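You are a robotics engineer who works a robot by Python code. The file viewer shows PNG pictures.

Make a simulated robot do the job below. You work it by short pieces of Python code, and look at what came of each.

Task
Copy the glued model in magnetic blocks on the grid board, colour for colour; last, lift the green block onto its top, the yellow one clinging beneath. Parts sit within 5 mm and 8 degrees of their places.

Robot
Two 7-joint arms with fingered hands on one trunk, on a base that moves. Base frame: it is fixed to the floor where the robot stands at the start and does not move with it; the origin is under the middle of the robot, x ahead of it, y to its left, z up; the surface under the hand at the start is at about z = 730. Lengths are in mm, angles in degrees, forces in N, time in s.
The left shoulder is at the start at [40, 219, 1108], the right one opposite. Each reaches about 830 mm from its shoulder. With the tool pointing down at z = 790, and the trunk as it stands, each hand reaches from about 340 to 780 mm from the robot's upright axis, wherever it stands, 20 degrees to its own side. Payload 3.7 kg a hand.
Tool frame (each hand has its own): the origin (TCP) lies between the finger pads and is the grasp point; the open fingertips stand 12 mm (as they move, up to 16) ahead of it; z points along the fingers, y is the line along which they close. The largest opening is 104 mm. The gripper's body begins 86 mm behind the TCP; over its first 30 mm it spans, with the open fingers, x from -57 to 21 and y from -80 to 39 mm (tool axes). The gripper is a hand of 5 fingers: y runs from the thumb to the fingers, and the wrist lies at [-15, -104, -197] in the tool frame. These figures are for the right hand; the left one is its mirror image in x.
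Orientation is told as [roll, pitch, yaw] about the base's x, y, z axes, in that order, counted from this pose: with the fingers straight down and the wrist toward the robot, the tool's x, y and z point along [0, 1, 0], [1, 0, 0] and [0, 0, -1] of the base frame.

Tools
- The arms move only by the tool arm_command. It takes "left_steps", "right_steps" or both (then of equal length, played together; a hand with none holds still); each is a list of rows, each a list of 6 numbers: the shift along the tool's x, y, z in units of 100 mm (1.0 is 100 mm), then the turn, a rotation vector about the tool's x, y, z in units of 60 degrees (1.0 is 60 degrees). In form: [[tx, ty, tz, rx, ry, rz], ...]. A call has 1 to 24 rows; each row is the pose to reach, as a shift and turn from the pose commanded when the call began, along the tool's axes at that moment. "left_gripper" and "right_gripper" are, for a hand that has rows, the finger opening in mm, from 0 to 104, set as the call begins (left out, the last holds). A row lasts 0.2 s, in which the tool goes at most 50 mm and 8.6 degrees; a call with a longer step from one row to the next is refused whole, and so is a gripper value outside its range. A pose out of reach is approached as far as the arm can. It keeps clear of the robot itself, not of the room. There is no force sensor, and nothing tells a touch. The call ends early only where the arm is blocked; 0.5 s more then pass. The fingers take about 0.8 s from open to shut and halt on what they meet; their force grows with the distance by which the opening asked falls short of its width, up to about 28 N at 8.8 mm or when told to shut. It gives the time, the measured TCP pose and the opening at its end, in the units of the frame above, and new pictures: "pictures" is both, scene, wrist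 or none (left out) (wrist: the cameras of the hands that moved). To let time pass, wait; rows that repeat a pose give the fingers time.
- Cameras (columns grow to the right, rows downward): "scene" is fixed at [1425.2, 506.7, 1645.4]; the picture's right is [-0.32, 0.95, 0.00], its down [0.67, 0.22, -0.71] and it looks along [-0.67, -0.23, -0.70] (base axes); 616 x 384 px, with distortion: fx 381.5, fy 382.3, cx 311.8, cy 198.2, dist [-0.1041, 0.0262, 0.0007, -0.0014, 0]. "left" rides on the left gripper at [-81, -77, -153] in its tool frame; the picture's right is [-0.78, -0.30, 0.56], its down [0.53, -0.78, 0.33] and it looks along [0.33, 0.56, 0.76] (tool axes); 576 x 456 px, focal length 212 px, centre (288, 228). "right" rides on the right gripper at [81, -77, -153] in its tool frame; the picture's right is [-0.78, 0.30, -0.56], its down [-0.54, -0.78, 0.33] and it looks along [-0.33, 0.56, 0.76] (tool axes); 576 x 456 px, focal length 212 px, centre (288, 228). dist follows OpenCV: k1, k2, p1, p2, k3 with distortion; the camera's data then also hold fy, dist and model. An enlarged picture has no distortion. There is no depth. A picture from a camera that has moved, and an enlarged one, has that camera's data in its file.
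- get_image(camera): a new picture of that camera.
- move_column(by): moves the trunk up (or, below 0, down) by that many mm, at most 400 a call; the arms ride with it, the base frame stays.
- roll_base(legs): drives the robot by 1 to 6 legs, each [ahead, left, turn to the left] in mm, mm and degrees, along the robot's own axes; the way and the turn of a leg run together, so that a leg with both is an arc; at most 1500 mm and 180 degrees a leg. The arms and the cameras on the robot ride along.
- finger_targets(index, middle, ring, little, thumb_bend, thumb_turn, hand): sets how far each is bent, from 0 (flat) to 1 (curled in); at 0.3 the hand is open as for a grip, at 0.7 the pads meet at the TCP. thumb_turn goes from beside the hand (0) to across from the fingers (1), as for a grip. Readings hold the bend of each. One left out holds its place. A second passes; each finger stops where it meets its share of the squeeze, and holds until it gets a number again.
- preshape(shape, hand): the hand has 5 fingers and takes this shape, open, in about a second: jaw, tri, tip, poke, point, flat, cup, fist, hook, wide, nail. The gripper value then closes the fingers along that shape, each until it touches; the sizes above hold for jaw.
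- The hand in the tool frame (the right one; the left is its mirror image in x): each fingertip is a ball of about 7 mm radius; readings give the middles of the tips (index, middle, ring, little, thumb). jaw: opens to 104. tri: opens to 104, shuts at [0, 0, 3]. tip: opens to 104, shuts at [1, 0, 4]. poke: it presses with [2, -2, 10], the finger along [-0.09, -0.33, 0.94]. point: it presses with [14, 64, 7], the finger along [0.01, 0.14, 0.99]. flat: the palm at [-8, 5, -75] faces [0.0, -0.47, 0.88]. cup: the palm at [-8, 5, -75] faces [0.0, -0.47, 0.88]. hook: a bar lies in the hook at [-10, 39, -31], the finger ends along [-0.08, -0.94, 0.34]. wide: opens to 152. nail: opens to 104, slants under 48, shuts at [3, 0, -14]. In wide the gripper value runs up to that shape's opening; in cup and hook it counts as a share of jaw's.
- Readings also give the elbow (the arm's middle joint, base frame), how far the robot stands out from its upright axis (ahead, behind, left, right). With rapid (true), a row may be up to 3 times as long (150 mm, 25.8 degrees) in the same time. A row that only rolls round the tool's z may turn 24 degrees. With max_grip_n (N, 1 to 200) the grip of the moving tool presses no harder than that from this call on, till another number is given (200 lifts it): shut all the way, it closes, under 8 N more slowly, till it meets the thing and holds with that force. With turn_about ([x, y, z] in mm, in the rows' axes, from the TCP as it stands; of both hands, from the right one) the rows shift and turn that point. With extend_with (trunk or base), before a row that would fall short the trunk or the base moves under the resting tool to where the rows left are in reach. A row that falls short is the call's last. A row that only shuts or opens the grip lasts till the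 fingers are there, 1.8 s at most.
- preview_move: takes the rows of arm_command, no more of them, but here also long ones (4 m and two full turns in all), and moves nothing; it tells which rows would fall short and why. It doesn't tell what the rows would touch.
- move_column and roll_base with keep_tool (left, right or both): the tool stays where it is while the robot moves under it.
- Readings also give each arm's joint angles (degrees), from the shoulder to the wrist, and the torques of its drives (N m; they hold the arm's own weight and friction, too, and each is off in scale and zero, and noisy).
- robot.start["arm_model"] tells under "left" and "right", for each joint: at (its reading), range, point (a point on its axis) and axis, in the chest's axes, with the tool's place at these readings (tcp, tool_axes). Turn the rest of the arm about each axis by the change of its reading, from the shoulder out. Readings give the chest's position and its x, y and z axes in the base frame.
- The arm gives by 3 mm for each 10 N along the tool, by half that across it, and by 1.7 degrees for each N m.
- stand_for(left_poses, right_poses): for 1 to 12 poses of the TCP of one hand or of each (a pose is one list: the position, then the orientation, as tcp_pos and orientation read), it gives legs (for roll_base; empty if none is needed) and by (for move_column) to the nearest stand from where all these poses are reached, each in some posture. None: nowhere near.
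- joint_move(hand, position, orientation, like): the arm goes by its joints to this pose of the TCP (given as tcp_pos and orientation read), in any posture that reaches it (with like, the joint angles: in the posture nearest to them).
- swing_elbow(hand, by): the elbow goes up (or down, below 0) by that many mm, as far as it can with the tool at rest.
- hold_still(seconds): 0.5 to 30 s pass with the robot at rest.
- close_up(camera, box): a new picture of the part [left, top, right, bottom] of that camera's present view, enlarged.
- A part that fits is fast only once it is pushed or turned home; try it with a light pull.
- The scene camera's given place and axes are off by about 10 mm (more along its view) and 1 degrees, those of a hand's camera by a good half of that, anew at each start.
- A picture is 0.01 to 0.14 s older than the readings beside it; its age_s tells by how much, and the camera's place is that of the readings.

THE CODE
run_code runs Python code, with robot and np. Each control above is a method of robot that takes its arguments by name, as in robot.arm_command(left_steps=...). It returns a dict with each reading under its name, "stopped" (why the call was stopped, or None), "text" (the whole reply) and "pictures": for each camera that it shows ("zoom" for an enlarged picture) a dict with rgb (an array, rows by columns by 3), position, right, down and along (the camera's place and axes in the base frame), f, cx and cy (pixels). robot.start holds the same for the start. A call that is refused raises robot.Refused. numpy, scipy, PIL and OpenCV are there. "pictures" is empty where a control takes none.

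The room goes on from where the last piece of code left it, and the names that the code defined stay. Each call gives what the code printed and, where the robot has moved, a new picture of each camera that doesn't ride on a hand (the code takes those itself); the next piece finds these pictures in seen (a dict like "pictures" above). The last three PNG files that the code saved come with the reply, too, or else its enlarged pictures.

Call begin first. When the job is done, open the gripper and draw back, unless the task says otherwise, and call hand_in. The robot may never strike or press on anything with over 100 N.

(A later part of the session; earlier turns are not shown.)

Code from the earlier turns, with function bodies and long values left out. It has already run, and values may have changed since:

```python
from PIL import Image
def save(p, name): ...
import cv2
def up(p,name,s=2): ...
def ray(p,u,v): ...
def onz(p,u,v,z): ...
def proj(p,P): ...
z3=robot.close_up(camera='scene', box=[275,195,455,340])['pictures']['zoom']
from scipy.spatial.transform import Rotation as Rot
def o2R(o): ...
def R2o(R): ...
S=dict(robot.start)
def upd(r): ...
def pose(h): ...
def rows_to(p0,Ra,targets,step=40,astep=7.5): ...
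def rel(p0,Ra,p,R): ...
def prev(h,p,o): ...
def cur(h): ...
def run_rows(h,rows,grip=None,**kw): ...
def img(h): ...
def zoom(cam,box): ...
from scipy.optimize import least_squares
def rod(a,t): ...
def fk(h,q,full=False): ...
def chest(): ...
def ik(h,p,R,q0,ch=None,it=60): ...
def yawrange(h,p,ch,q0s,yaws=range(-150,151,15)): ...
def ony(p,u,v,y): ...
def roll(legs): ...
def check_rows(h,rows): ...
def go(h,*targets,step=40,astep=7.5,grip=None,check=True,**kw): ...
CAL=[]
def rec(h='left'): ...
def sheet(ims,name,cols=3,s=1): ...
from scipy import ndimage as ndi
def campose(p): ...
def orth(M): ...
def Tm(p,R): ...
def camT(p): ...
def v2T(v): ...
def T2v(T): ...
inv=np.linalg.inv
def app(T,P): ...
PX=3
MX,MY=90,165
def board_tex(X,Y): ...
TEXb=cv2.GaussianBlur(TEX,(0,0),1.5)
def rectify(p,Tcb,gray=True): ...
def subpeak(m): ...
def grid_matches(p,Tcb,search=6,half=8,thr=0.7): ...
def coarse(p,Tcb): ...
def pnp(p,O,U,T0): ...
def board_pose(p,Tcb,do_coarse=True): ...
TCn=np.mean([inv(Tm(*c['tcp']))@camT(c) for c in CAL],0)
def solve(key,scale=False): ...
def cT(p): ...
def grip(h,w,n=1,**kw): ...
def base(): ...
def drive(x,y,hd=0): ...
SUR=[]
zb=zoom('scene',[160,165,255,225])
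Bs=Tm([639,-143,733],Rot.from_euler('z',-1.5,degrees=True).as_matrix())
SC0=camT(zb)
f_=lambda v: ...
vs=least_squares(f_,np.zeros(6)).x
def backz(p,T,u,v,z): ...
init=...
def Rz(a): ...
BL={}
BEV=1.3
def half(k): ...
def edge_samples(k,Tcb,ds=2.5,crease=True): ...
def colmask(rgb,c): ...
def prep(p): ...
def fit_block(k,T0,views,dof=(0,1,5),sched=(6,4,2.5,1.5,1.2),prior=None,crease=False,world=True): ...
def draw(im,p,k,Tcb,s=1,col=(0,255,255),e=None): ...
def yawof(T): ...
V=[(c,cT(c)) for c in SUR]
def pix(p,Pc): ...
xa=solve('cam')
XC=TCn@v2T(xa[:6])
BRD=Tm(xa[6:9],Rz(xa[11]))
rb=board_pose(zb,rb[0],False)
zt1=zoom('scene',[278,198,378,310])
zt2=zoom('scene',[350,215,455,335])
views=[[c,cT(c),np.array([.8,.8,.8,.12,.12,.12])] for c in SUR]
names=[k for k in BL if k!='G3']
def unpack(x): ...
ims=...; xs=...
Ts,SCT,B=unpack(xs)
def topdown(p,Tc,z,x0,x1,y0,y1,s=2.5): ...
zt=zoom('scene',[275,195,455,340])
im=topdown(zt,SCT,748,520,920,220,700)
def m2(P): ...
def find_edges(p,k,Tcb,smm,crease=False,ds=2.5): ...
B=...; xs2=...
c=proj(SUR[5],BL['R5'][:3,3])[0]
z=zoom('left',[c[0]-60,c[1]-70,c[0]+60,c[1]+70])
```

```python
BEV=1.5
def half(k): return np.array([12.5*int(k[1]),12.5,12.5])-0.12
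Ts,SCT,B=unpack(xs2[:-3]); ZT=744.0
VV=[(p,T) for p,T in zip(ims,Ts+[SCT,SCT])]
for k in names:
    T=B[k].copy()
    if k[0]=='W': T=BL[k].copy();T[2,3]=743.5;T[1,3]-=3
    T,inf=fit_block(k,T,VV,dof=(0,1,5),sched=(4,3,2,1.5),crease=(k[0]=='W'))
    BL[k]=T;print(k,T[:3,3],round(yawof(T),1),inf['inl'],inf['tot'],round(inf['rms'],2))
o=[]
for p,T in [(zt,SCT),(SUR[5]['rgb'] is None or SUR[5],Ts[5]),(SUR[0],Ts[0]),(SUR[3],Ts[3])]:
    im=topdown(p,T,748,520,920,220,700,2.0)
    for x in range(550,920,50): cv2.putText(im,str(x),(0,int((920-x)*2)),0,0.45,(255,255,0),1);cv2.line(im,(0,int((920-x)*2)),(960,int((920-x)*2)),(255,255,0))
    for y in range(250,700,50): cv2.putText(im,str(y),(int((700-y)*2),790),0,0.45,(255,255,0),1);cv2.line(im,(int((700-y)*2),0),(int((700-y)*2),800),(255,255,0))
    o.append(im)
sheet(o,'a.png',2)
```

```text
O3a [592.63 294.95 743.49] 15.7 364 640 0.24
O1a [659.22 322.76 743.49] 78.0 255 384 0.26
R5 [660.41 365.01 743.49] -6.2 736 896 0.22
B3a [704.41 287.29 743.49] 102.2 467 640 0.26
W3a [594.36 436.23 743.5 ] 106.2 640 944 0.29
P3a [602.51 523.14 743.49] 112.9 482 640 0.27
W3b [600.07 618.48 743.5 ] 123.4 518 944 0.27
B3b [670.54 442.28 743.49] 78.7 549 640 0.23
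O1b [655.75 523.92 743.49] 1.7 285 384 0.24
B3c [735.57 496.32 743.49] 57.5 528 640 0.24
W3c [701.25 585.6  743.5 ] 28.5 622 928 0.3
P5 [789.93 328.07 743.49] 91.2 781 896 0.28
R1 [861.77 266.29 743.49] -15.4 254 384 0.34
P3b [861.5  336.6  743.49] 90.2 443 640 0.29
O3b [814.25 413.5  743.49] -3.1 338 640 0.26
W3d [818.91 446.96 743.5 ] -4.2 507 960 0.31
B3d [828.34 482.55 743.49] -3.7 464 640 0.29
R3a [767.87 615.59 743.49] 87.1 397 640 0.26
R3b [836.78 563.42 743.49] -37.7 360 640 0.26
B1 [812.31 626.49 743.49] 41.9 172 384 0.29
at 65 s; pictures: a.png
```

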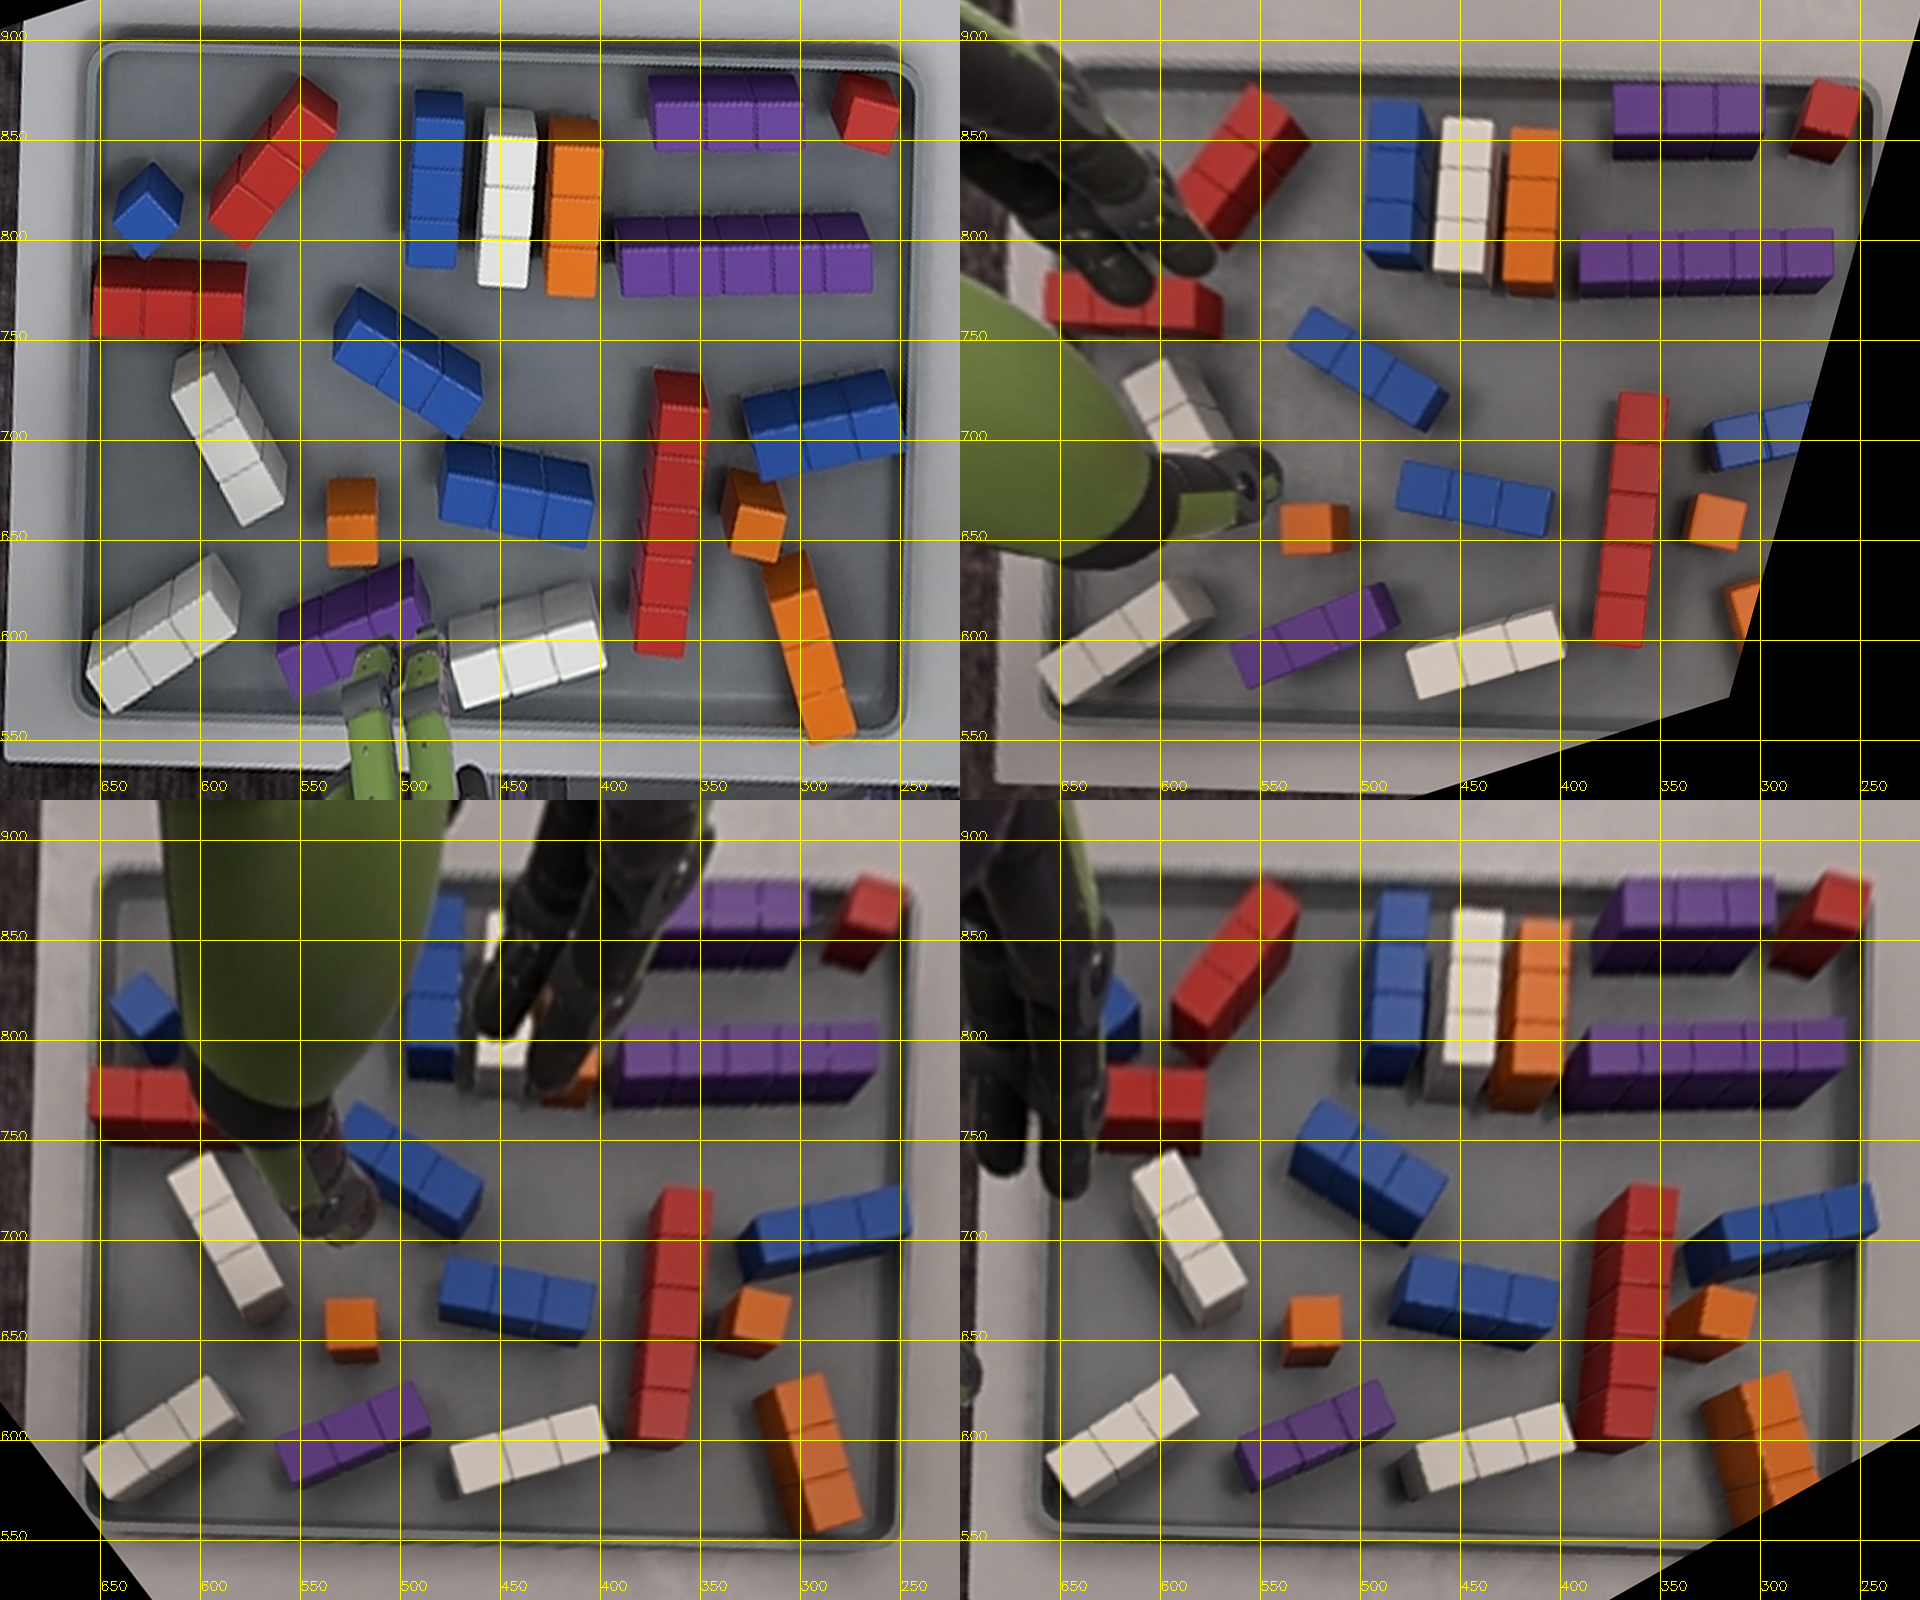

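```python
def hand_spheres(w,shape='tri'):
    a=np.clip((w-33)/(85-33),-0.2,1.4);yt=w/2+7.3;sp=[]
    def chain(x,pts,r):
        pts=np.array(pts,float)
        for i in range(len(pts)-1):
            for t in np.linspace(0,1,6): 
                q=pts[i]*(1-t)+pts[i+1]*t;sp.append([x,q[0],q[1],r[i]*(1-t)+r[i+1]*t])
    mid=np.array([[0,0],[17,-12.3],[31,-40.5]])*(1-a)+a*np.array([[0,0],[11,-16],[14,-47]])
    idx=np.array([[0,0],[10,-15],[24,-38]])*(1-a)+a*np.array([[0,0],[3,-18],[6,-43]])
    th=np.array([[0,0],[-8,-22],[-16,-55]])*(1-a)+a*np.array([[0,0],[2.5,-21],[10,-55]])
    if shape=='tri':
        chain(9.3,mid+[yt,4],[7.5,8.5,9]);chain(-8.7,idx+[yt,4],[7.5,8.5,9])
    else: chain(0,idx+[yt,4],[7.5,8.5,9])
    chain(0,th+[-yt,3],[8,9,10])
    return np.array(sp)
def sd_box(P,T,h):
    q=abs(app(inv(T),P))-h;return np.linalg.norm(np.maximum(q,0),axis=1)+np.minimum(q.max(1),0)
RIM=[(Tm(np.array([721.5,452,735])+Rz(-1.45)@np.array(c),Rz(-1.45)),np.array(h)) for c,h in [([167,0,0],[4,208,6]),([-167,0,0],[4,208,6]),([0,205,0],[170,4,6]),([0,-205,0],[170,4,6])]]
DEPTH=9.0 # tip centre below the block's top
def grasp_pose(k,psi,shift=0,depth=DEPTH,T=None):
    T=BL[k] if T is None else T
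    R=o2R([0,0,psi]);return T[:3,3]+[0,0,12.5-depth+3.7]+R[:,0]*shift,R
def clearance(k,p,R,w,shape='tri',others=None):
    sp=hand_spheres(w,shape);P=sp[:,:3]@R.T+p;best=(99,None)
    for j in (others if others is not None else INTRAY):
        if j==k: continue
        d=(sd_box(P,BL[j],half(j))-sp[:,3]).min()
        if d<best[0]:best=(d,j)
    for T,h in RIM:
        d=(sd_box(P,T,h)-sp[:,3]).min()
        if d<best[0]:best=(d,'rim')
    return round(float(best[0]),1),best[1]
wrap=lambda a:(a+180)%360-180
INTRAY=set(names)
def options(k,others=None):
    th=yawof(BL[k]);out=[]
    for kind,off in(('across',-90),('across',90),('ends',0),('ends',180)):
        psi=wrap(th+off)
        if k[1]=='5' and kind=='ends': continue
        w=35 if (kind=='across' or k[1]=='1') else 85
        out.append((kind[0],round(psi),clearance(k,*grasp_pose(k,psi),w,'tri',others)))
    return out
for k in names: print(k,options(k))
```

```text
O3a [('a', -74, (7.6, 'rim')), ('a', 106, (10.3, 'rim')), ('e', 16, (-6.7, 'O1a')), ('e', -164, (-1.8, 'rim'))]
O1a [('a', -12, (-8.2, 'B3a')), ('a', 168, (-7.9, 'B3a')), ('e', 78, (-10.4, 'R5')), ('e', -102, (-6.3, 'R5'))]
R5 [('a', -96, (-9.8, 'O1a')), ('a', 84, (-6.8, 'O1a'))]
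B3a [('a', 12, (19.6, 'O1a')), ('a', -168, (11.0, 'O1a')), ('e', 102, (-0.0, 'R5')), ('e', -78, (-1.4, 'rim'))]
W3a [('a', 16, (6.3, 'rim')), ('a', -164, (4.0, 'rim')), ('e', 106, (-2.8, 'R5')), ('e', -74, (-7.1, 'R5'))]
P3a [('a', 23, (-0.4, 'O1b')), ('a', -157, (5.8, 'O1b')), ('e', 113, (6.9, 'rim')), ('e', -67, (9.0, 'W3a'))]
W3b [('a', 33, (8.2, 'rim')), ('a', -147, (5.8, 'rim')), ('e', 123, (-1.8, 'rim')), ('e', -57, (-1.3, 'rim'))]
B3b [('a', -11, (11.2, 'B3c')), ('a', 169, (12.3, 'W3a')), ('e', 79, (3.2, 'O1b')), ('e', -101, (-1.0, 'R5'))]
O1b [('a', -88, (-5.0, 'B3b')), ('a', 92, (1.7, 'W3c')), ('e', 2, (2.2, 'P3a')), ('e', -178, (-7.5, 'P3a'))]
B3c [('a', -32, (7.0, 'B3d')), ('a', 148, (17.7, 'O1b')), ('e', 58, (14.8, 'B3b')), ('e', -122, (6.1, 'B3b'))]
W3c [('a', -62, (15.3, 'B3c')), ('a', 118, (29.9, 'B3c')), ('e', 28, (-3.7, 'R3a')), ('e', -152, (2.1, 'R3a'))]
P5 [('a', 1, (8.9, 'P3b')), ('a', -179, (21.1, 'P3b'))]
R1 [('a', -105, (-2.2, 'P3b')), ('a', 75, (-9.8, 'P3b')), ('e', -15, (-1.8, 'rim')), ('e', 165, (-1.3, 'rim'))]
P3b [('a', 0, (-1.8, 'rim')), ('a', -180, (-1.3, 'rim')), ('e', 90, (-2.8, 'O3b')), ('e', -90, (-4.6, 'R1'))]
O3b [('a', -93, (-12.0, 'W3d')), ('a', 87, (-14.3, 'W3d')), ('e', -3, (7.4, 'W3d')), ('e', 177, (12.6, 'W3d'))]
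W3d [('a', -94, (-14.4, 'O3b')), ('a', 86, (-12.2, 'B3d')), ('e', -4, (8.1, 'rim')), ('e', 176, (8.7, 'O3b'))]
B3d [('a', -94, (-12.1, 'W3d')), ('a', 86, (-10.7, 'W3d')), ('e', -4, (1.4, 'rim')), ('e', 176, (1.8, 'rim'))]
R3a [('a', -3, (-9.8, 'B1')), ('a', 177, (-7.5, 'W3c')), ('e', 87, (0.3, 'rim')), ('e', -93, (0.7, 'rim'))]
R3b [('a', -128, (19.8, 'B3d')), ('a', 52, (21.2, 'rim')), ('e', -38, (0.0, 'rim')), ('e', 142, (-1.6, 'R3a'))]
B1 [('a', -48, (0.3, 'R3b')), ('a', 132, (-7.8, 'R3a')), ('e', 42, (-1.8, 'rim')), ('e', -138, (-4.6, 'R3a'))]
at 65 s; pictures: none, as the robot has not moved
```

```python
for s in(-12,-8,8,12): print(s,clearance('P3a',*grasp_pose('P3a',23,s),35))
H='left'
def toolT(p): return cT(p)@inv(XC)
def zoom_tool(Pt,rad,minw=96):
    """zoom of left camera round a point given in tool coords"""
    base_=dict(cx=288.,cy=228.,f=211.6)
    Pc=app(inv(XC),Pt);u=pix(base_,Pc);hw=max(minw/2,rad*211.6/Pc[2]);hh=hw*456/576
    l=np.clip(u[0]-hw,0,576-2*hw);t=np.clip(u[1]-hh,0,456-2*hh)
    z=dict(zoom(H,[l,t,l+2*hw,t+2*hh]));return z
def overlay(p,items,s=1.6,tips=False):
    im=cv2.resize(p['rgb'],None,fx=s,fy=s,interpolation=cv2.INTER_CUBIC)
    for it in items:
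        draw(im,p,it[0],it[1],s,*it[2:])
    if tips:
        for t in np.array(S['left_fingertips'])[[0,1,4]]:
            Pc=app(inv(XC),t);u=pix(p,Pc)*s;cv2.circle(im,(int(u[0]),int(u[1])),int(7.3*p['f']/Pc[2]*s),(255,255,0),1,cv2.LINE_AA)
    return im
def look_block(k,sched=(5,3,2,1.2),zc=None):
    Tt=Tm(*cur(H));z=zoom_tool(app(inv(Tt),BL[k][:3,3]),22+12.5*int(k[1])*1.05)
    T0=BL[k].copy();T0[2,3]=zc if zc is not None else ZT
    T,inf=fit_block(k,T0,[(z,cT(z))],dof=(0,1,5),sched=sched,crease=(k[0]=='W'))
    T2,inf2=fit_block(k,T,[(z,cT(z))],dof=(0,1,2,5),sched=(1.5,1.0),crease=(k[0]=='W'))
    print(' look',k,T[:3,3],round(yawof(T),1),'inl %d/%d rms %.2f'%(inf['inl'],inf['tot'],inf['rms']),'free dz',inf2['x'].round(1),'tool-cmd',T2v(toolT(z)@inv(Tt)*1)[3:].round(2),(toolT(z)[:3,3]-Tt[:3,3]).round(1))
    return T,z,inf
grip(H,36,2)
p_,R_=grasp_pose('P3a',23,8)
go(H,(p_+[0,0,120],R_),(p_+[0,0,45],R_))
T,z,inf=look_block('P3a')
Image.fromarray(overlay(z,[('P3a',inv(cT(z))@T)],2,True)).save('a.png')
print(S['left_joint angles'],S['left_fingertips'])
```

```text
-12 (-4.9, 'O1b')
-8 (-3.0, 'O1b')
8 (1.8, 'O1b')
12 (3.7, 'O1b')
 look P3a [602.52 522.65 744.  ] 112.7 inl 59/80 rms 0.11 free dz [-0.2 -0.2  0.7 -0. ] tool-cmd [-0.25  0.08 -0.19] [-0.9 -0.6 -1.3]
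[62.2, 68.5, -92.7, 137.0, 24.8, -83.8, 101.3] [[-9.0, 25.0, 4.6], [9.5, 25.4, 2.2], [25.1, -6.8, -55.5], [36.2, -8.2, -61.2], [0.1, -26.4, 3.3]]
at 67 s; pictures: scene, a.png
```

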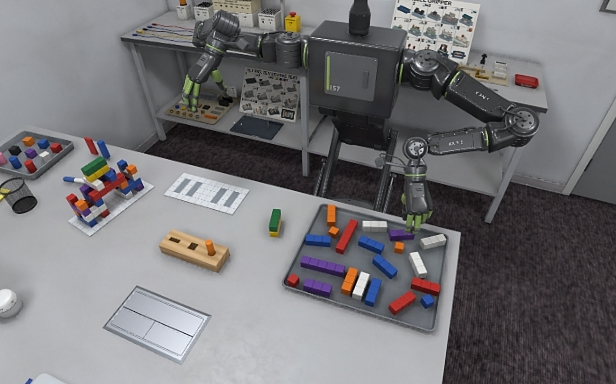

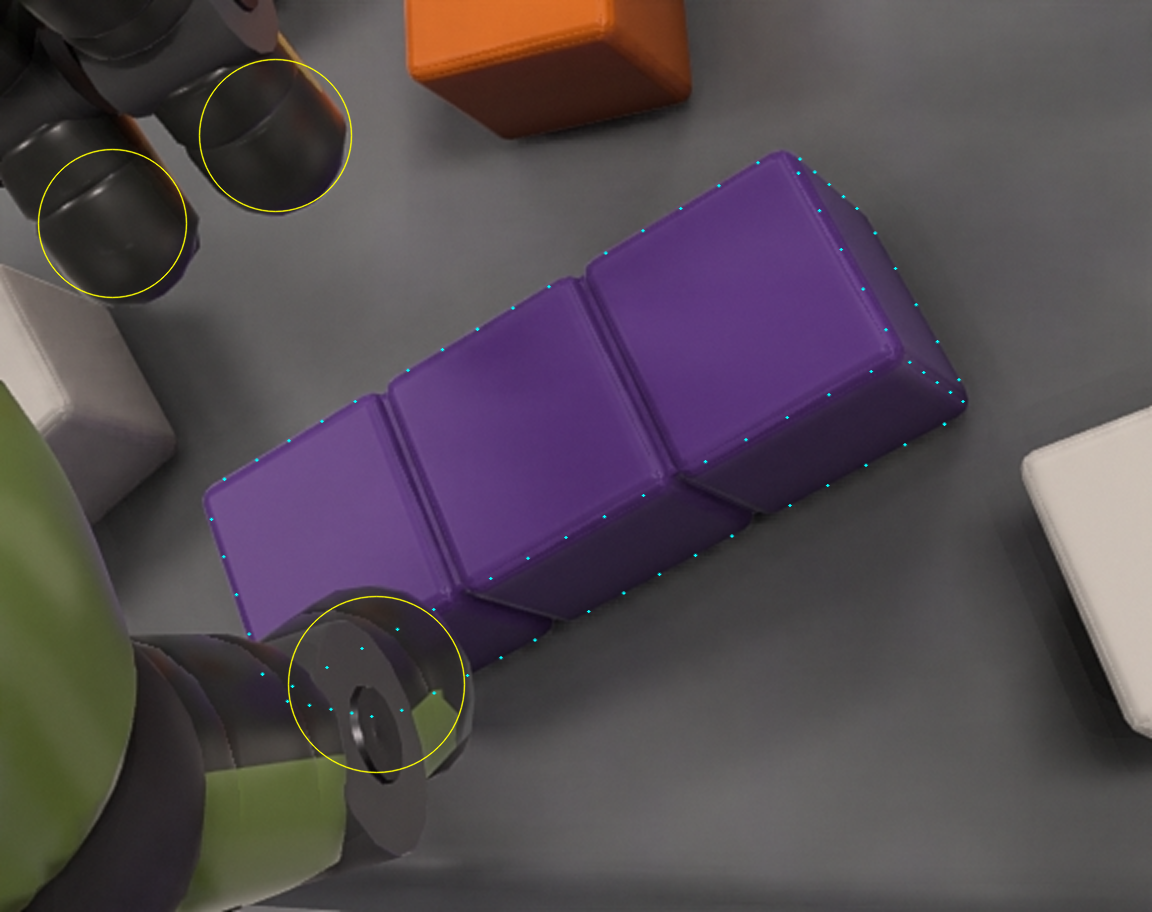

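```python
def bias(z):
    Tt=toolT(z);pc,Rc=cur(H);return Tt[:3,3]-pc, Tt[:3,:3]@Rc.T
def inhand(k,T0,sched=(4,2.5,1.5,1.0,0.8),show=None):
    z=zoom_tool(T0[:3,3],20+12.5*int(k[1])*1.05)
    T,inf=fit_block(k,T0,[(z,XC)],dof=range(6),sched=sched,crease=True,prior=[4,2,4,10,10,10])
    d=Rot.from_matrix(T[:3,:3]@np.round(T0[:3,:3]).T).as_rotvec()
    print(' inhand',k,T[:3,3].round(1),'rot',np.degrees(d).round(1),'inl %d/%d rms %.2f'%(inf['inl'],inf['tot'],inf['rms']),'w',S['left_gripper_width'])
    if show: Image.fromarray(overlay(z,[(k,inv(XC)@T)],1.6,True)).save(show)
    return T,z,inf
k='P3a';BL[k]=T;b,Rb=bias(z)
psi=yawof(T)-90
p_,R_=grasp_pose(k,psi,10)
go(H,(p_-b+[0,0,22],R_),step=15)
T,z,inf=look_block(k);b,Rb=bias(z);BL[k]=T
p_,R_=grasp_pose(k,psi,10)
go(H,(p_-b,R_),step=8)
T,z,inf=look_block(k)
Image.fromarray(overlay(z,[(k,inv(cT(z))@T)],1.6,True)).save('a.png')
Th0=inv(toolT(z))@T;print(T2v(Th0))
grip(H,0,1,max_grip_n=8);print(S['left_gripper_width'],S['left_fingertips'])
Th,z,inf=inhand(k,Th0,show='b.png')
go(H,(cur(H)[0]+[0,0,40],R_),step=10)
Th,z,inf=inhand(k,Th,show='c.png');print(S['left_fingertips'])
```

```text
look P3a [602.21 522.68 744.  ] 112.9 inl 63/80 rms 0.15 free dz [ 0.3  0.3 -1.1 -0. ] tool-cmd [-0.24  0.09  0.03] [ 0.1  1.1 -0.8]
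 look P3a [602.24 522.3  744.  ] 113.0 inl 55/80 rms 0.12 free dz [ 0.1  0.1 -0.2 -0. ] tool-cmd [-0.17  0.2   0.1 ] [ 1.1  1.7 -0.4]
[-10.51  -1.22   7.58 179.74  -0.21  -0.12]
19.2 [[-9.1, 15.5, 4.0], [7.5, 16.9, 4.2], [25.2, -6.5, -61.0], [35.8, -7.6, -66.8], [-0.2, -19.4, 2.7]]
 inhand P3a [-10.7  -1.8   8.1] rot [ 0.1 -0.1  2.6] inl 73/120 rms 0.12 w 19.2
 inhand P3a [-10.7  -1.8   8.5] rot [0.3 1.3 2.5] inl 79/120 rms 0.08 w 19.1
[[-9.1, 16.7, 5.2], [7.5, 16.9, 4.2], [24.9, -5.0, -65.0], [36.5, -6.1, -70.0], [-0.2, -19.4, 2.7]]
at 72 s; pictures: scene, a.png, b.png, c.png
```

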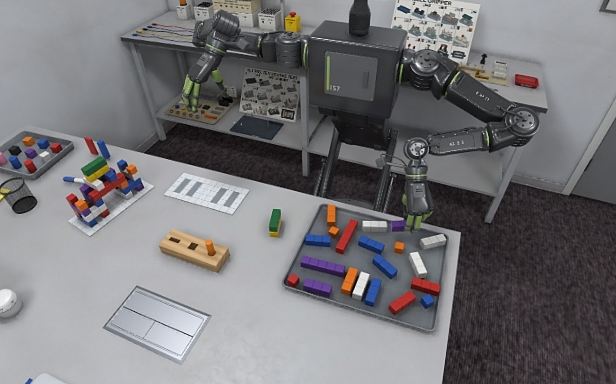

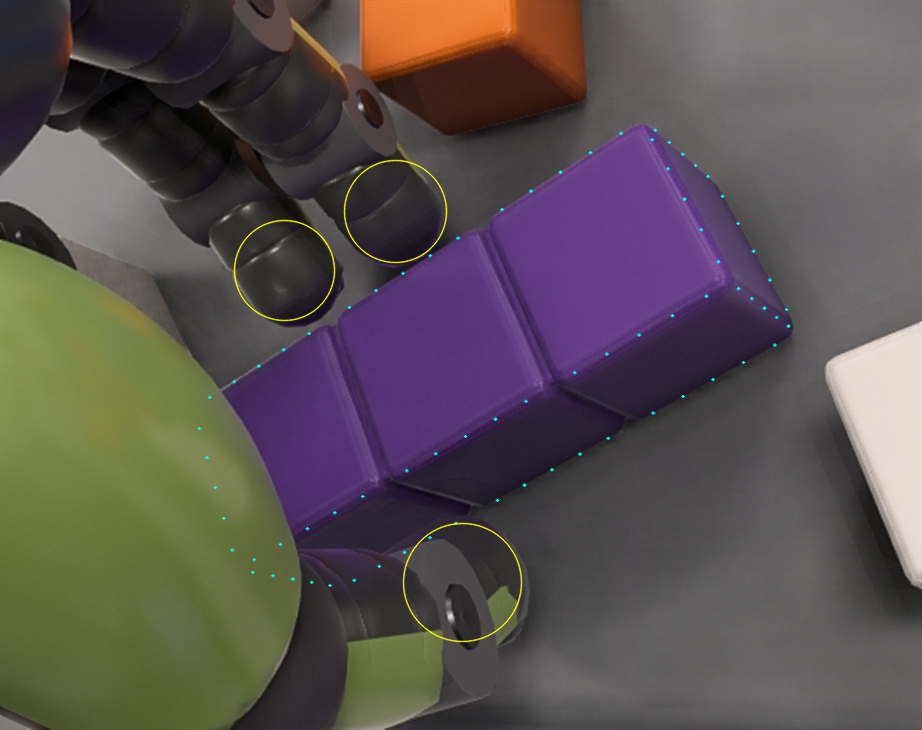

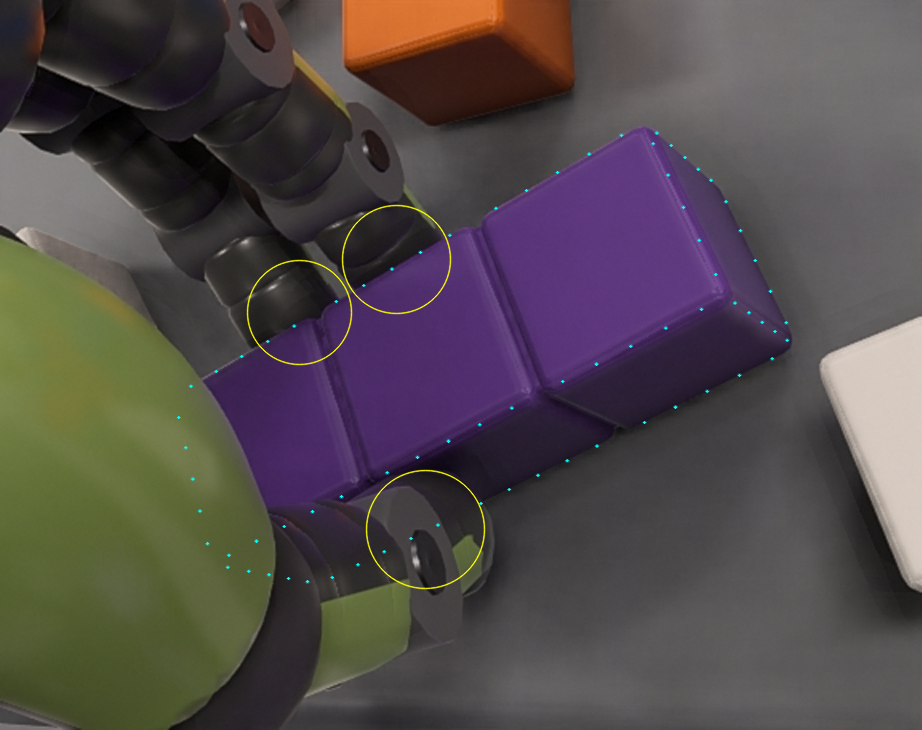

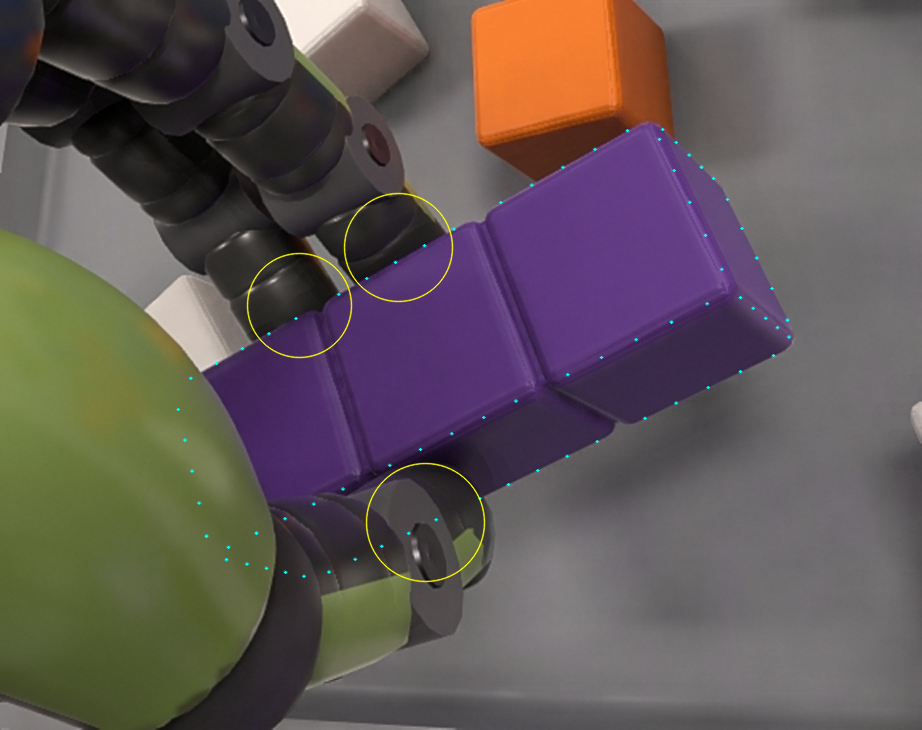

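```python
PLACED={}   # name -> pose in board frame
def hidden(Pb,camb,boxes):
    Pb=np.atleast_2d(Pb);out=np.zeros(len(Pb),bool)
    for k,T in boxes:
        Ti=inv(T);o=app(Ti,camb);d=app(Ti,Pb)-o;h=half(k)-0.3
        d=np.where(abs(d)<1e-9,1e-9,d);t1=(-h-o)/d;t2=(h-o)/d
        tn=np.minimum(t1,t2).max(1);tf=np.maximum(t1,t2).min(1)
        out|=(tn<tf)&(tn<0.998)&(tf>0)
    return out
OCC=[]
def grid_matches(p,Tcb,search=6,half=7,thr=0.72):
    Rr=rectify(p,Tcb);O=[];U=[];camb=inv(Tcb)[:3,3]
    for X in np.arange(-37.5,38,25):
        for Y in np.arange(-112.5,113,25):
            if OCC and hidden(np.array([[X+a,Y+b,0] for a in(-8,0,8) for b in(-8,0,8)]),camb,OCC).any(): continue
            cx=int(round((X+MX)*PX));cy=int(round((Y+MY)*PX));h=half*PX;s=int(search*PX)
            w=Rr[cy-h-s:cy+h+s+1,cx-h-s:cx+h+s+1]
            if w.min()<=5: continue
            m=cv2.matchTemplate(w,TEXb[cy-h:cy+h+1,cx-h:cx+h+1],cv2.TM_CCOEFF_NORMED)
            k=subpeak(m)
            if k is None or k[2]<thr: continue
            O.append([X,Y,0]);U.append(pix(p,app(Tcb,[X+(k[0]-s)/PX,Y+(k[1]-s)/PX,0])))
    return np.array(O),np.array(U)
def see_board(held=None):
    p=dict(img(H));T0=inv(cT(p))@BRD
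    OCC[:]=list(PLACED.items())
    if held: OCC.append((held[0],inv(T0)@inv(XC)@held[1]))
    Tcb=T0
    for s in(5,3,2):
        O,U=grid_matches(p,Tcb,s)
        if len(O)<4: raise RuntimeError('board not seen')
        def res(v):
            T=Tcb@v2T(v);d=T2v(inv(T0)@T);dc=T2v(T@inv(T0))
            return np.r_[(pix(p,app(T,O))-U).ravel()/0.15,dc[:3]/2.0,dc[3:]/0.15]
        r=least_squares(res,np.zeros(6),loss='soft_l1',f_scale=2);Tcb=Tcb@v2T(r.x)
    W=cT(p)@Tcb
    print(' board n',len(O),'rms %.2f'%(0.15*np.sqrt(np.mean(r.fun[:-6]**2))),'world',T2v(W).round(2))
    return Tcb,p
def target(k,X,Y,layer,along):
    return Tm([X,Y,12.5+25*layer],Rz(0 if along=='X' else 90))
def sym_near(k,Tt,Tn):
    """the symmetric variant of Tt nearest to Tn"""
    c=[Tt@Tm([0,0,0],Rz(a)) for a in((0,90,180,270) if k[1]=='1' else(0,180))]
    return min(c,key=lambda T:Rot.from_matrix(T[:3,:3].T@Tn[:3,:3]).magnitude())
def err_str(Tb,Tt):
    return 'dxyz %s rot %s'%((Tb[:3,3]-Tt[:3,3]).round(1),np.degrees(Rot.from_matrix(Tb[:3,:3]@Tt[:3,:3].T).as_rotvec()).round(1))
def measure(k,Th,Tt,show=None):
    Th,z,inf=inhand(k,Th,sched=(2.5,1.5,1.0,0.8),show=show)
    Tcb,p=see_board((k,Th));Tbt=inv(Tcb)@inv(XC);Tb=Tbt@Th;Tt=sym_near(k,Tt,Tb)
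    print(' held vs target',err_str(Tb,Tt))
    return Th,Tbt,Tt,p
def correct(Th,Tbt,Tt,h,step=8,**kw):
    des=Tm([0,0,h],np.eye(3))@Tt@inv(Th);C=Tm(*cur(H))@inv(Tbt)@des
    go(H,(C[:3,3],C[:3,:3]),step=step,**kw)
go(H,([620,500,900],R_),([650,480,920],[0,0,-45]))
print(drive(180,-170))
Tt=target(k,0,100,0,'X')
def approach(k,Th,Tt,psi,h=18,high=None):
    Tw=BRD@Tt;Rn=o2R([0,0,psi+yawof(BRD)])
    Tw=sym_near(k,Tw,Tm([0,0,0],Rn)@Th);C=Tm([0,0,h],np.eye(3))@Tw@inv(Th)
    zt_=max(cur(H)[0][2] if high is None else high,C[2,3]+30)
    go(H,([C[0,3],C[1,3],zt_],C[:3,:3]))
    go(H,(C[:3,3]+[0,0,25],C[:3,:3]),step=30);go(H,(C[:3,3],C[:3,:3]),step=12)
approach(k,Th,Tt,-90)
Th,Tbt,Tt,p=measure(k,Th,Tt,'a.png')
correct(Th,Tbt,Tt,4)
Th,Tbt,Tt,p=measure(k,Th,Tt)
up(p,'b.png',1.6);print(S['left_joint angles'])
```

```text
[ 182.  -178.6   -0.9]
 inhand P3a [-9.6 -1.9  8.5] rot [0.8 2.5 0.5] inl 56/120 rms 0.15 w 19.1
 board n 25 rms 0.05 world [ 612.9  -149.84  733.14   -0.05    0.03   -1.76]
 held vs target dxyz [ 2.8  1.2 18.3] rot [ 0.2 -1.4  1.9]
 inhand P3a [-8.9 -2.   8.3] rot [ 0.7  5.3 -1. ] inl 64/120 rms 0.21 w 19.1
 board n 25 rms 0.15 world [ 614.22 -150.44  732.74   -0.02   -0.     -1.71]
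 held vs target dxyz [1.5 1.3 5.8] rot [ 0.1 -3.1  1.6]
[61.2, 44.7, -80.4, 89.5, 103.0, -56.4, -57.9]
at 83 s; pictures: scene, a.png, b.png
```

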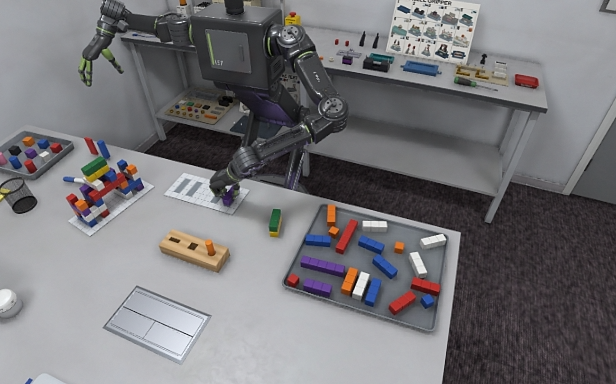

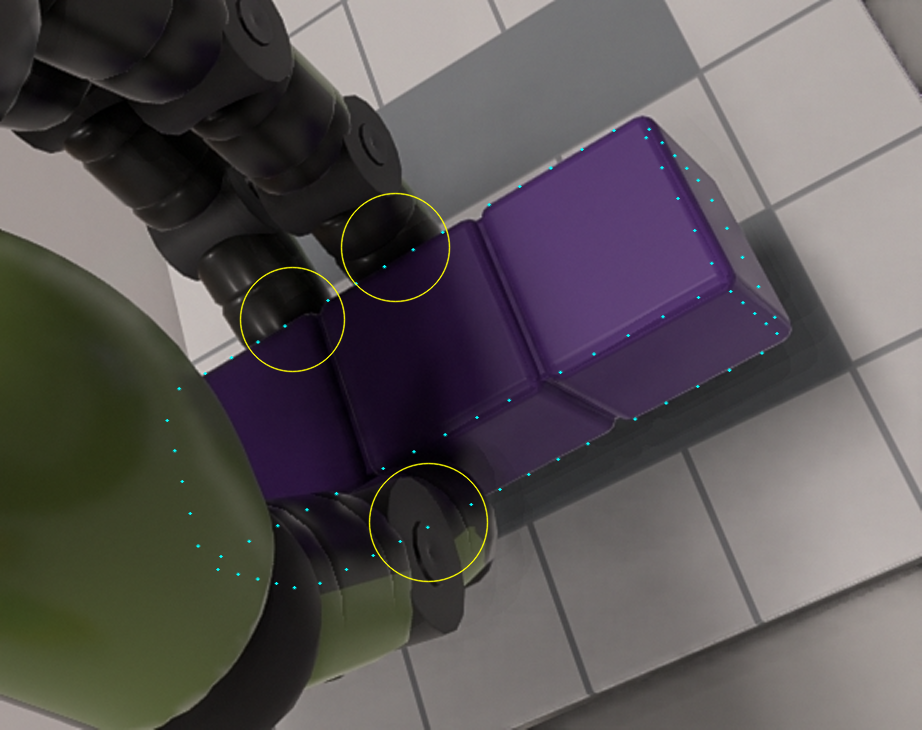

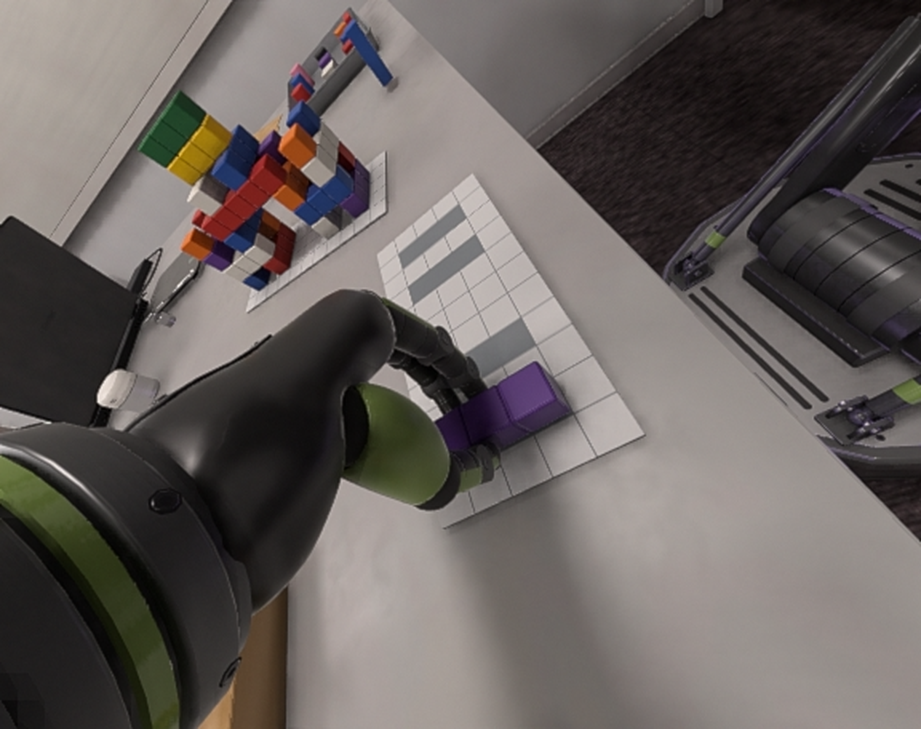

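```python
def colmask(rgb,c):
    hsv=cv2.cvtColor(np.clip(rgb*WB,0,255).astype(np.float32).reshape(-1,1,3)/255,cv2.COLOR_RGB2HSV).reshape(rgb.shape)
    Hh=hsv[...,0];Sx=hsv[...,1];V=hsv[...,2]*255
    if c=='W': return (Sx<0.3)&(V>45)
    lo,hi,s=dict(R=(335,372,.2),O=(10,40,.22),Y=(36,65,.25),G=(95,175,.14),B=(200,245,.16),P=(248,315,.14))[c]
    return (((Hh-lo)%360)<(hi-lo))&(Sx>s)&(V>10)
WB=np.array([0.95,1.0,1.01])
def feat(prof):
    L=np.log(prof.mean(-1,keepdims=True)+25);ch=(prof+8)/(prof.mean(-1,keepdims=True)+8)
    return np.concatenate([L*60,ch*60],-1)
def find_edges(p,k,Tcb,smm,crease=False,ds=2.5):
    P,D,K,N=edge_samples(k,Tcb,ds,crease)
    if OCC2 is not None:
        vis=~hidden(P,inv(Tcb)[:3,3],[(j,inv(Tcb)@T) for j,T in OCC2(p) if j!=k]);P,D,K,N=P[vis],D[vis],K[vis],N[vis]
    if len(P)==0: return dict(P=P,N=N,K=K,n=np.zeros((0,2)),U=np.zeros((0,2)),sc=1,tot=0,w=np.zeros(0))
    Pc=app(Tcb,P);u=pix(p,Pc);t=pix(p,app(Tcb,P+D))-u;t/=np.linalg.norm(t,axis=1)[:,None]+1e-9
    dn=pix(p,app(Tcb,P+N))-u
    n=np.stack([t[:,1],-t[:,0]],1);n*=np.sign(np.sum(n*dn,1))[:,None]
    rr=np.mean(np.linalg.norm(Pc,axis=1));sc=p['f']/rr*(rr/max(np.mean(Pc[:,2]),20))**1.5;s=max(2.0,smm*sc);st=0.5;pad=max(1.5,0.9*sc)
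    np_=int(round(pad/st));ns=int(s/st);os=np.arange(-ns-np_,ns+np_+1)*st
    im=prep(p);prof=0
    for w in(-1,-0.5,0,0.5,1):
        Q=(u[:,None,:]+n[:,None,:]*os[None,:,None]+t[:,None,:]*w*sc).astype(np.float32)
        prof=prof+cv2.remap(im,Q[...,0],Q[...,1],cv2.INTER_LINEAR,borderMode=cv2.BORDER_REPLICATE)/5
    F=feat(prof);L=len(os)
    g=np.linalg.norm(prof[:,np_+1:L-np_+1]-prof[:,np_-1:L-np_-1],axis=2)
    hh=max(1,np_//2);G=np.linalg.norm(F[:,np_+hh:L-np_+hh]-F[:,np_-hh:L-np_-hh],axis=2)
    m=colmask(prof,k[0]);mi=m[:,:L-2*np_];mo=m[:,2*np_:]
    if k[0]=='W': okm=mi*1.0
    else: okm=mi*np.where(K[:,None]==1,mo*1.0,np.where(mo,0.25,1.0))
    o2=os[np_:L-np_]
    # crease edges: use the wide step, silhouettes: the sharp one
    Gw=np.linalg.norm(ndi.gaussian_filter1d(prof,max(1,0.6*sc/st),axis=1,order=1),axis=2)[:,np_:L-np_]*max(1,0.6*sc/st)*2.5
    g=np.where(K[:,None]==1,Gw,g)
    loc=np.zeros(g.shape,bool);loc[:,1:-1]=(g[:,1:-1]>=g[:,:-2])&(g[:,1:-1]>=g[:,2:])
    score=np.sqrt(np.sqrt(g*G))*okm*loc*np.exp(-0.5*(o2/s)**2)
    j=np.argmax(score,1);i=np.arange(len(j));j=np.clip(j,1,g.shape[1]-2)
    den=g[i,j-1]-2*g[i,j]+g[i,j+1];dj=np.where(den<-1e-6,0.5*(g[i,j-1]-g[i,j+1])/np.minimum(den,-1e-6),0)
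    off=o2[j]+np.clip(dj,-.5,.5)*st
    Hh,W=im.shape[:2]
    ok=(score[i,j]>0)&(g[i,j]>3.5)&(u[:,0]>2)&(u[:,0]<W-3)&(u[:,1]>2)&(u[:,1]<Hh-3)&(Pc[:,2]>20)
    return dict(P=P[ok],N=N[ok],K=K[ok],n=n[ok],U=(u+n*off[:,None])[ok],sc=sc,tot=len(P),w=np.where(K[ok]==1,0.4,1.0))
OCC2=None
def fit_block(k,T0,views,dof=(0,1,5),sched=(6,4,2.5,1.5,1.2),prior=None,crease=False,Tinit=None):
    dof=list(dof);x=np.zeros(len(dof))
    def mk(x):
        v=np.zeros(6);v[dof]=x
        return Tm(T0[:3,3]+v[:3],Rot.from_rotvec(np.radians(v[3:])).as_matrix()@T0[:3,:3])
    pr=np.array(prior if prior is not None else [20,20,20,20,20,20.])[dof]
    for smm in sched:
        T=mk(x);E=[(p,inv(Tc),find_edges(p,k,inv(Tc)@T,smm,crease)) for p,Tc in views]
        def res(x):
            T=mk(x);return np.concatenate([e['w']*np.sum(e['n']*(pix(p,app(Ti@T,e['P']))-e['U']),1)/e['sc'] for p,Ti,e in E if len(e['P'])]+[x/pr])
        r=least_squares(res,x,loss='cauchy',f_scale=max(0.15,smm/6));x=r.x
    f=r.fun[:-len(dof)];inl=abs(f)<0.45
    return mk(x),dict(inl=int(inl.sum()),tot=sum(e['tot'] for _,_,e in E),rms=float(np.sqrt(np.mean(f[inl]**2))) if inl.any() else 9,x=x,E=E)
def inhand(k,T0,sched=(4,2.5,1.5,1.0,0.8),show=None):
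    z=zoom_tool(T0[:3,3],20+12.5*int(k[1])*1.05)
    T,inf=fit_block(k,T0,[(z,XC)],dof=range(6),sched=sched,crease=True,prior=[3,1.5,3,6,6,6])
    d=Rot.from_matrix(T[:3,:3]@np.round(T0[:3,:3]).T).as_rotvec()
    print(' inhand',k,T[:3,3].round(1),'rot',np.degrees(d).round(1),'inl %d/%d rms %.2f'%(inf['inl'],inf['tot'],inf['rms']),'w',S['left_gripper_width'])
    if show:
        im=overlay(z,[(k,inv(XC)@T)],1.6,False)
        for u in inf['E'][0][2]['U']: cv2.circle(im,(int(u[0]*1.6+.8),int(u[1]*1.6+.8)),1,(255,255,0),-1)
        Image.fromarray(im).save(show)
    return T,z,inf
Tq=Tm([-10.7,-1.8,8.5],Rot.from_rotvec(np.radians([0.3,1.3,2.5])).as_matrix()@np.round(Th[:3,:3]))
Th,z,inf=inhand(k,Tq,show='a.png')
```

```text
inhand P3a [-9.5 -1.7  8.8] rot [ 1.1  3.1 -0. ] inl 73/120 rms 0.12 w 19.1
at 83 s; pictures: a.png
```

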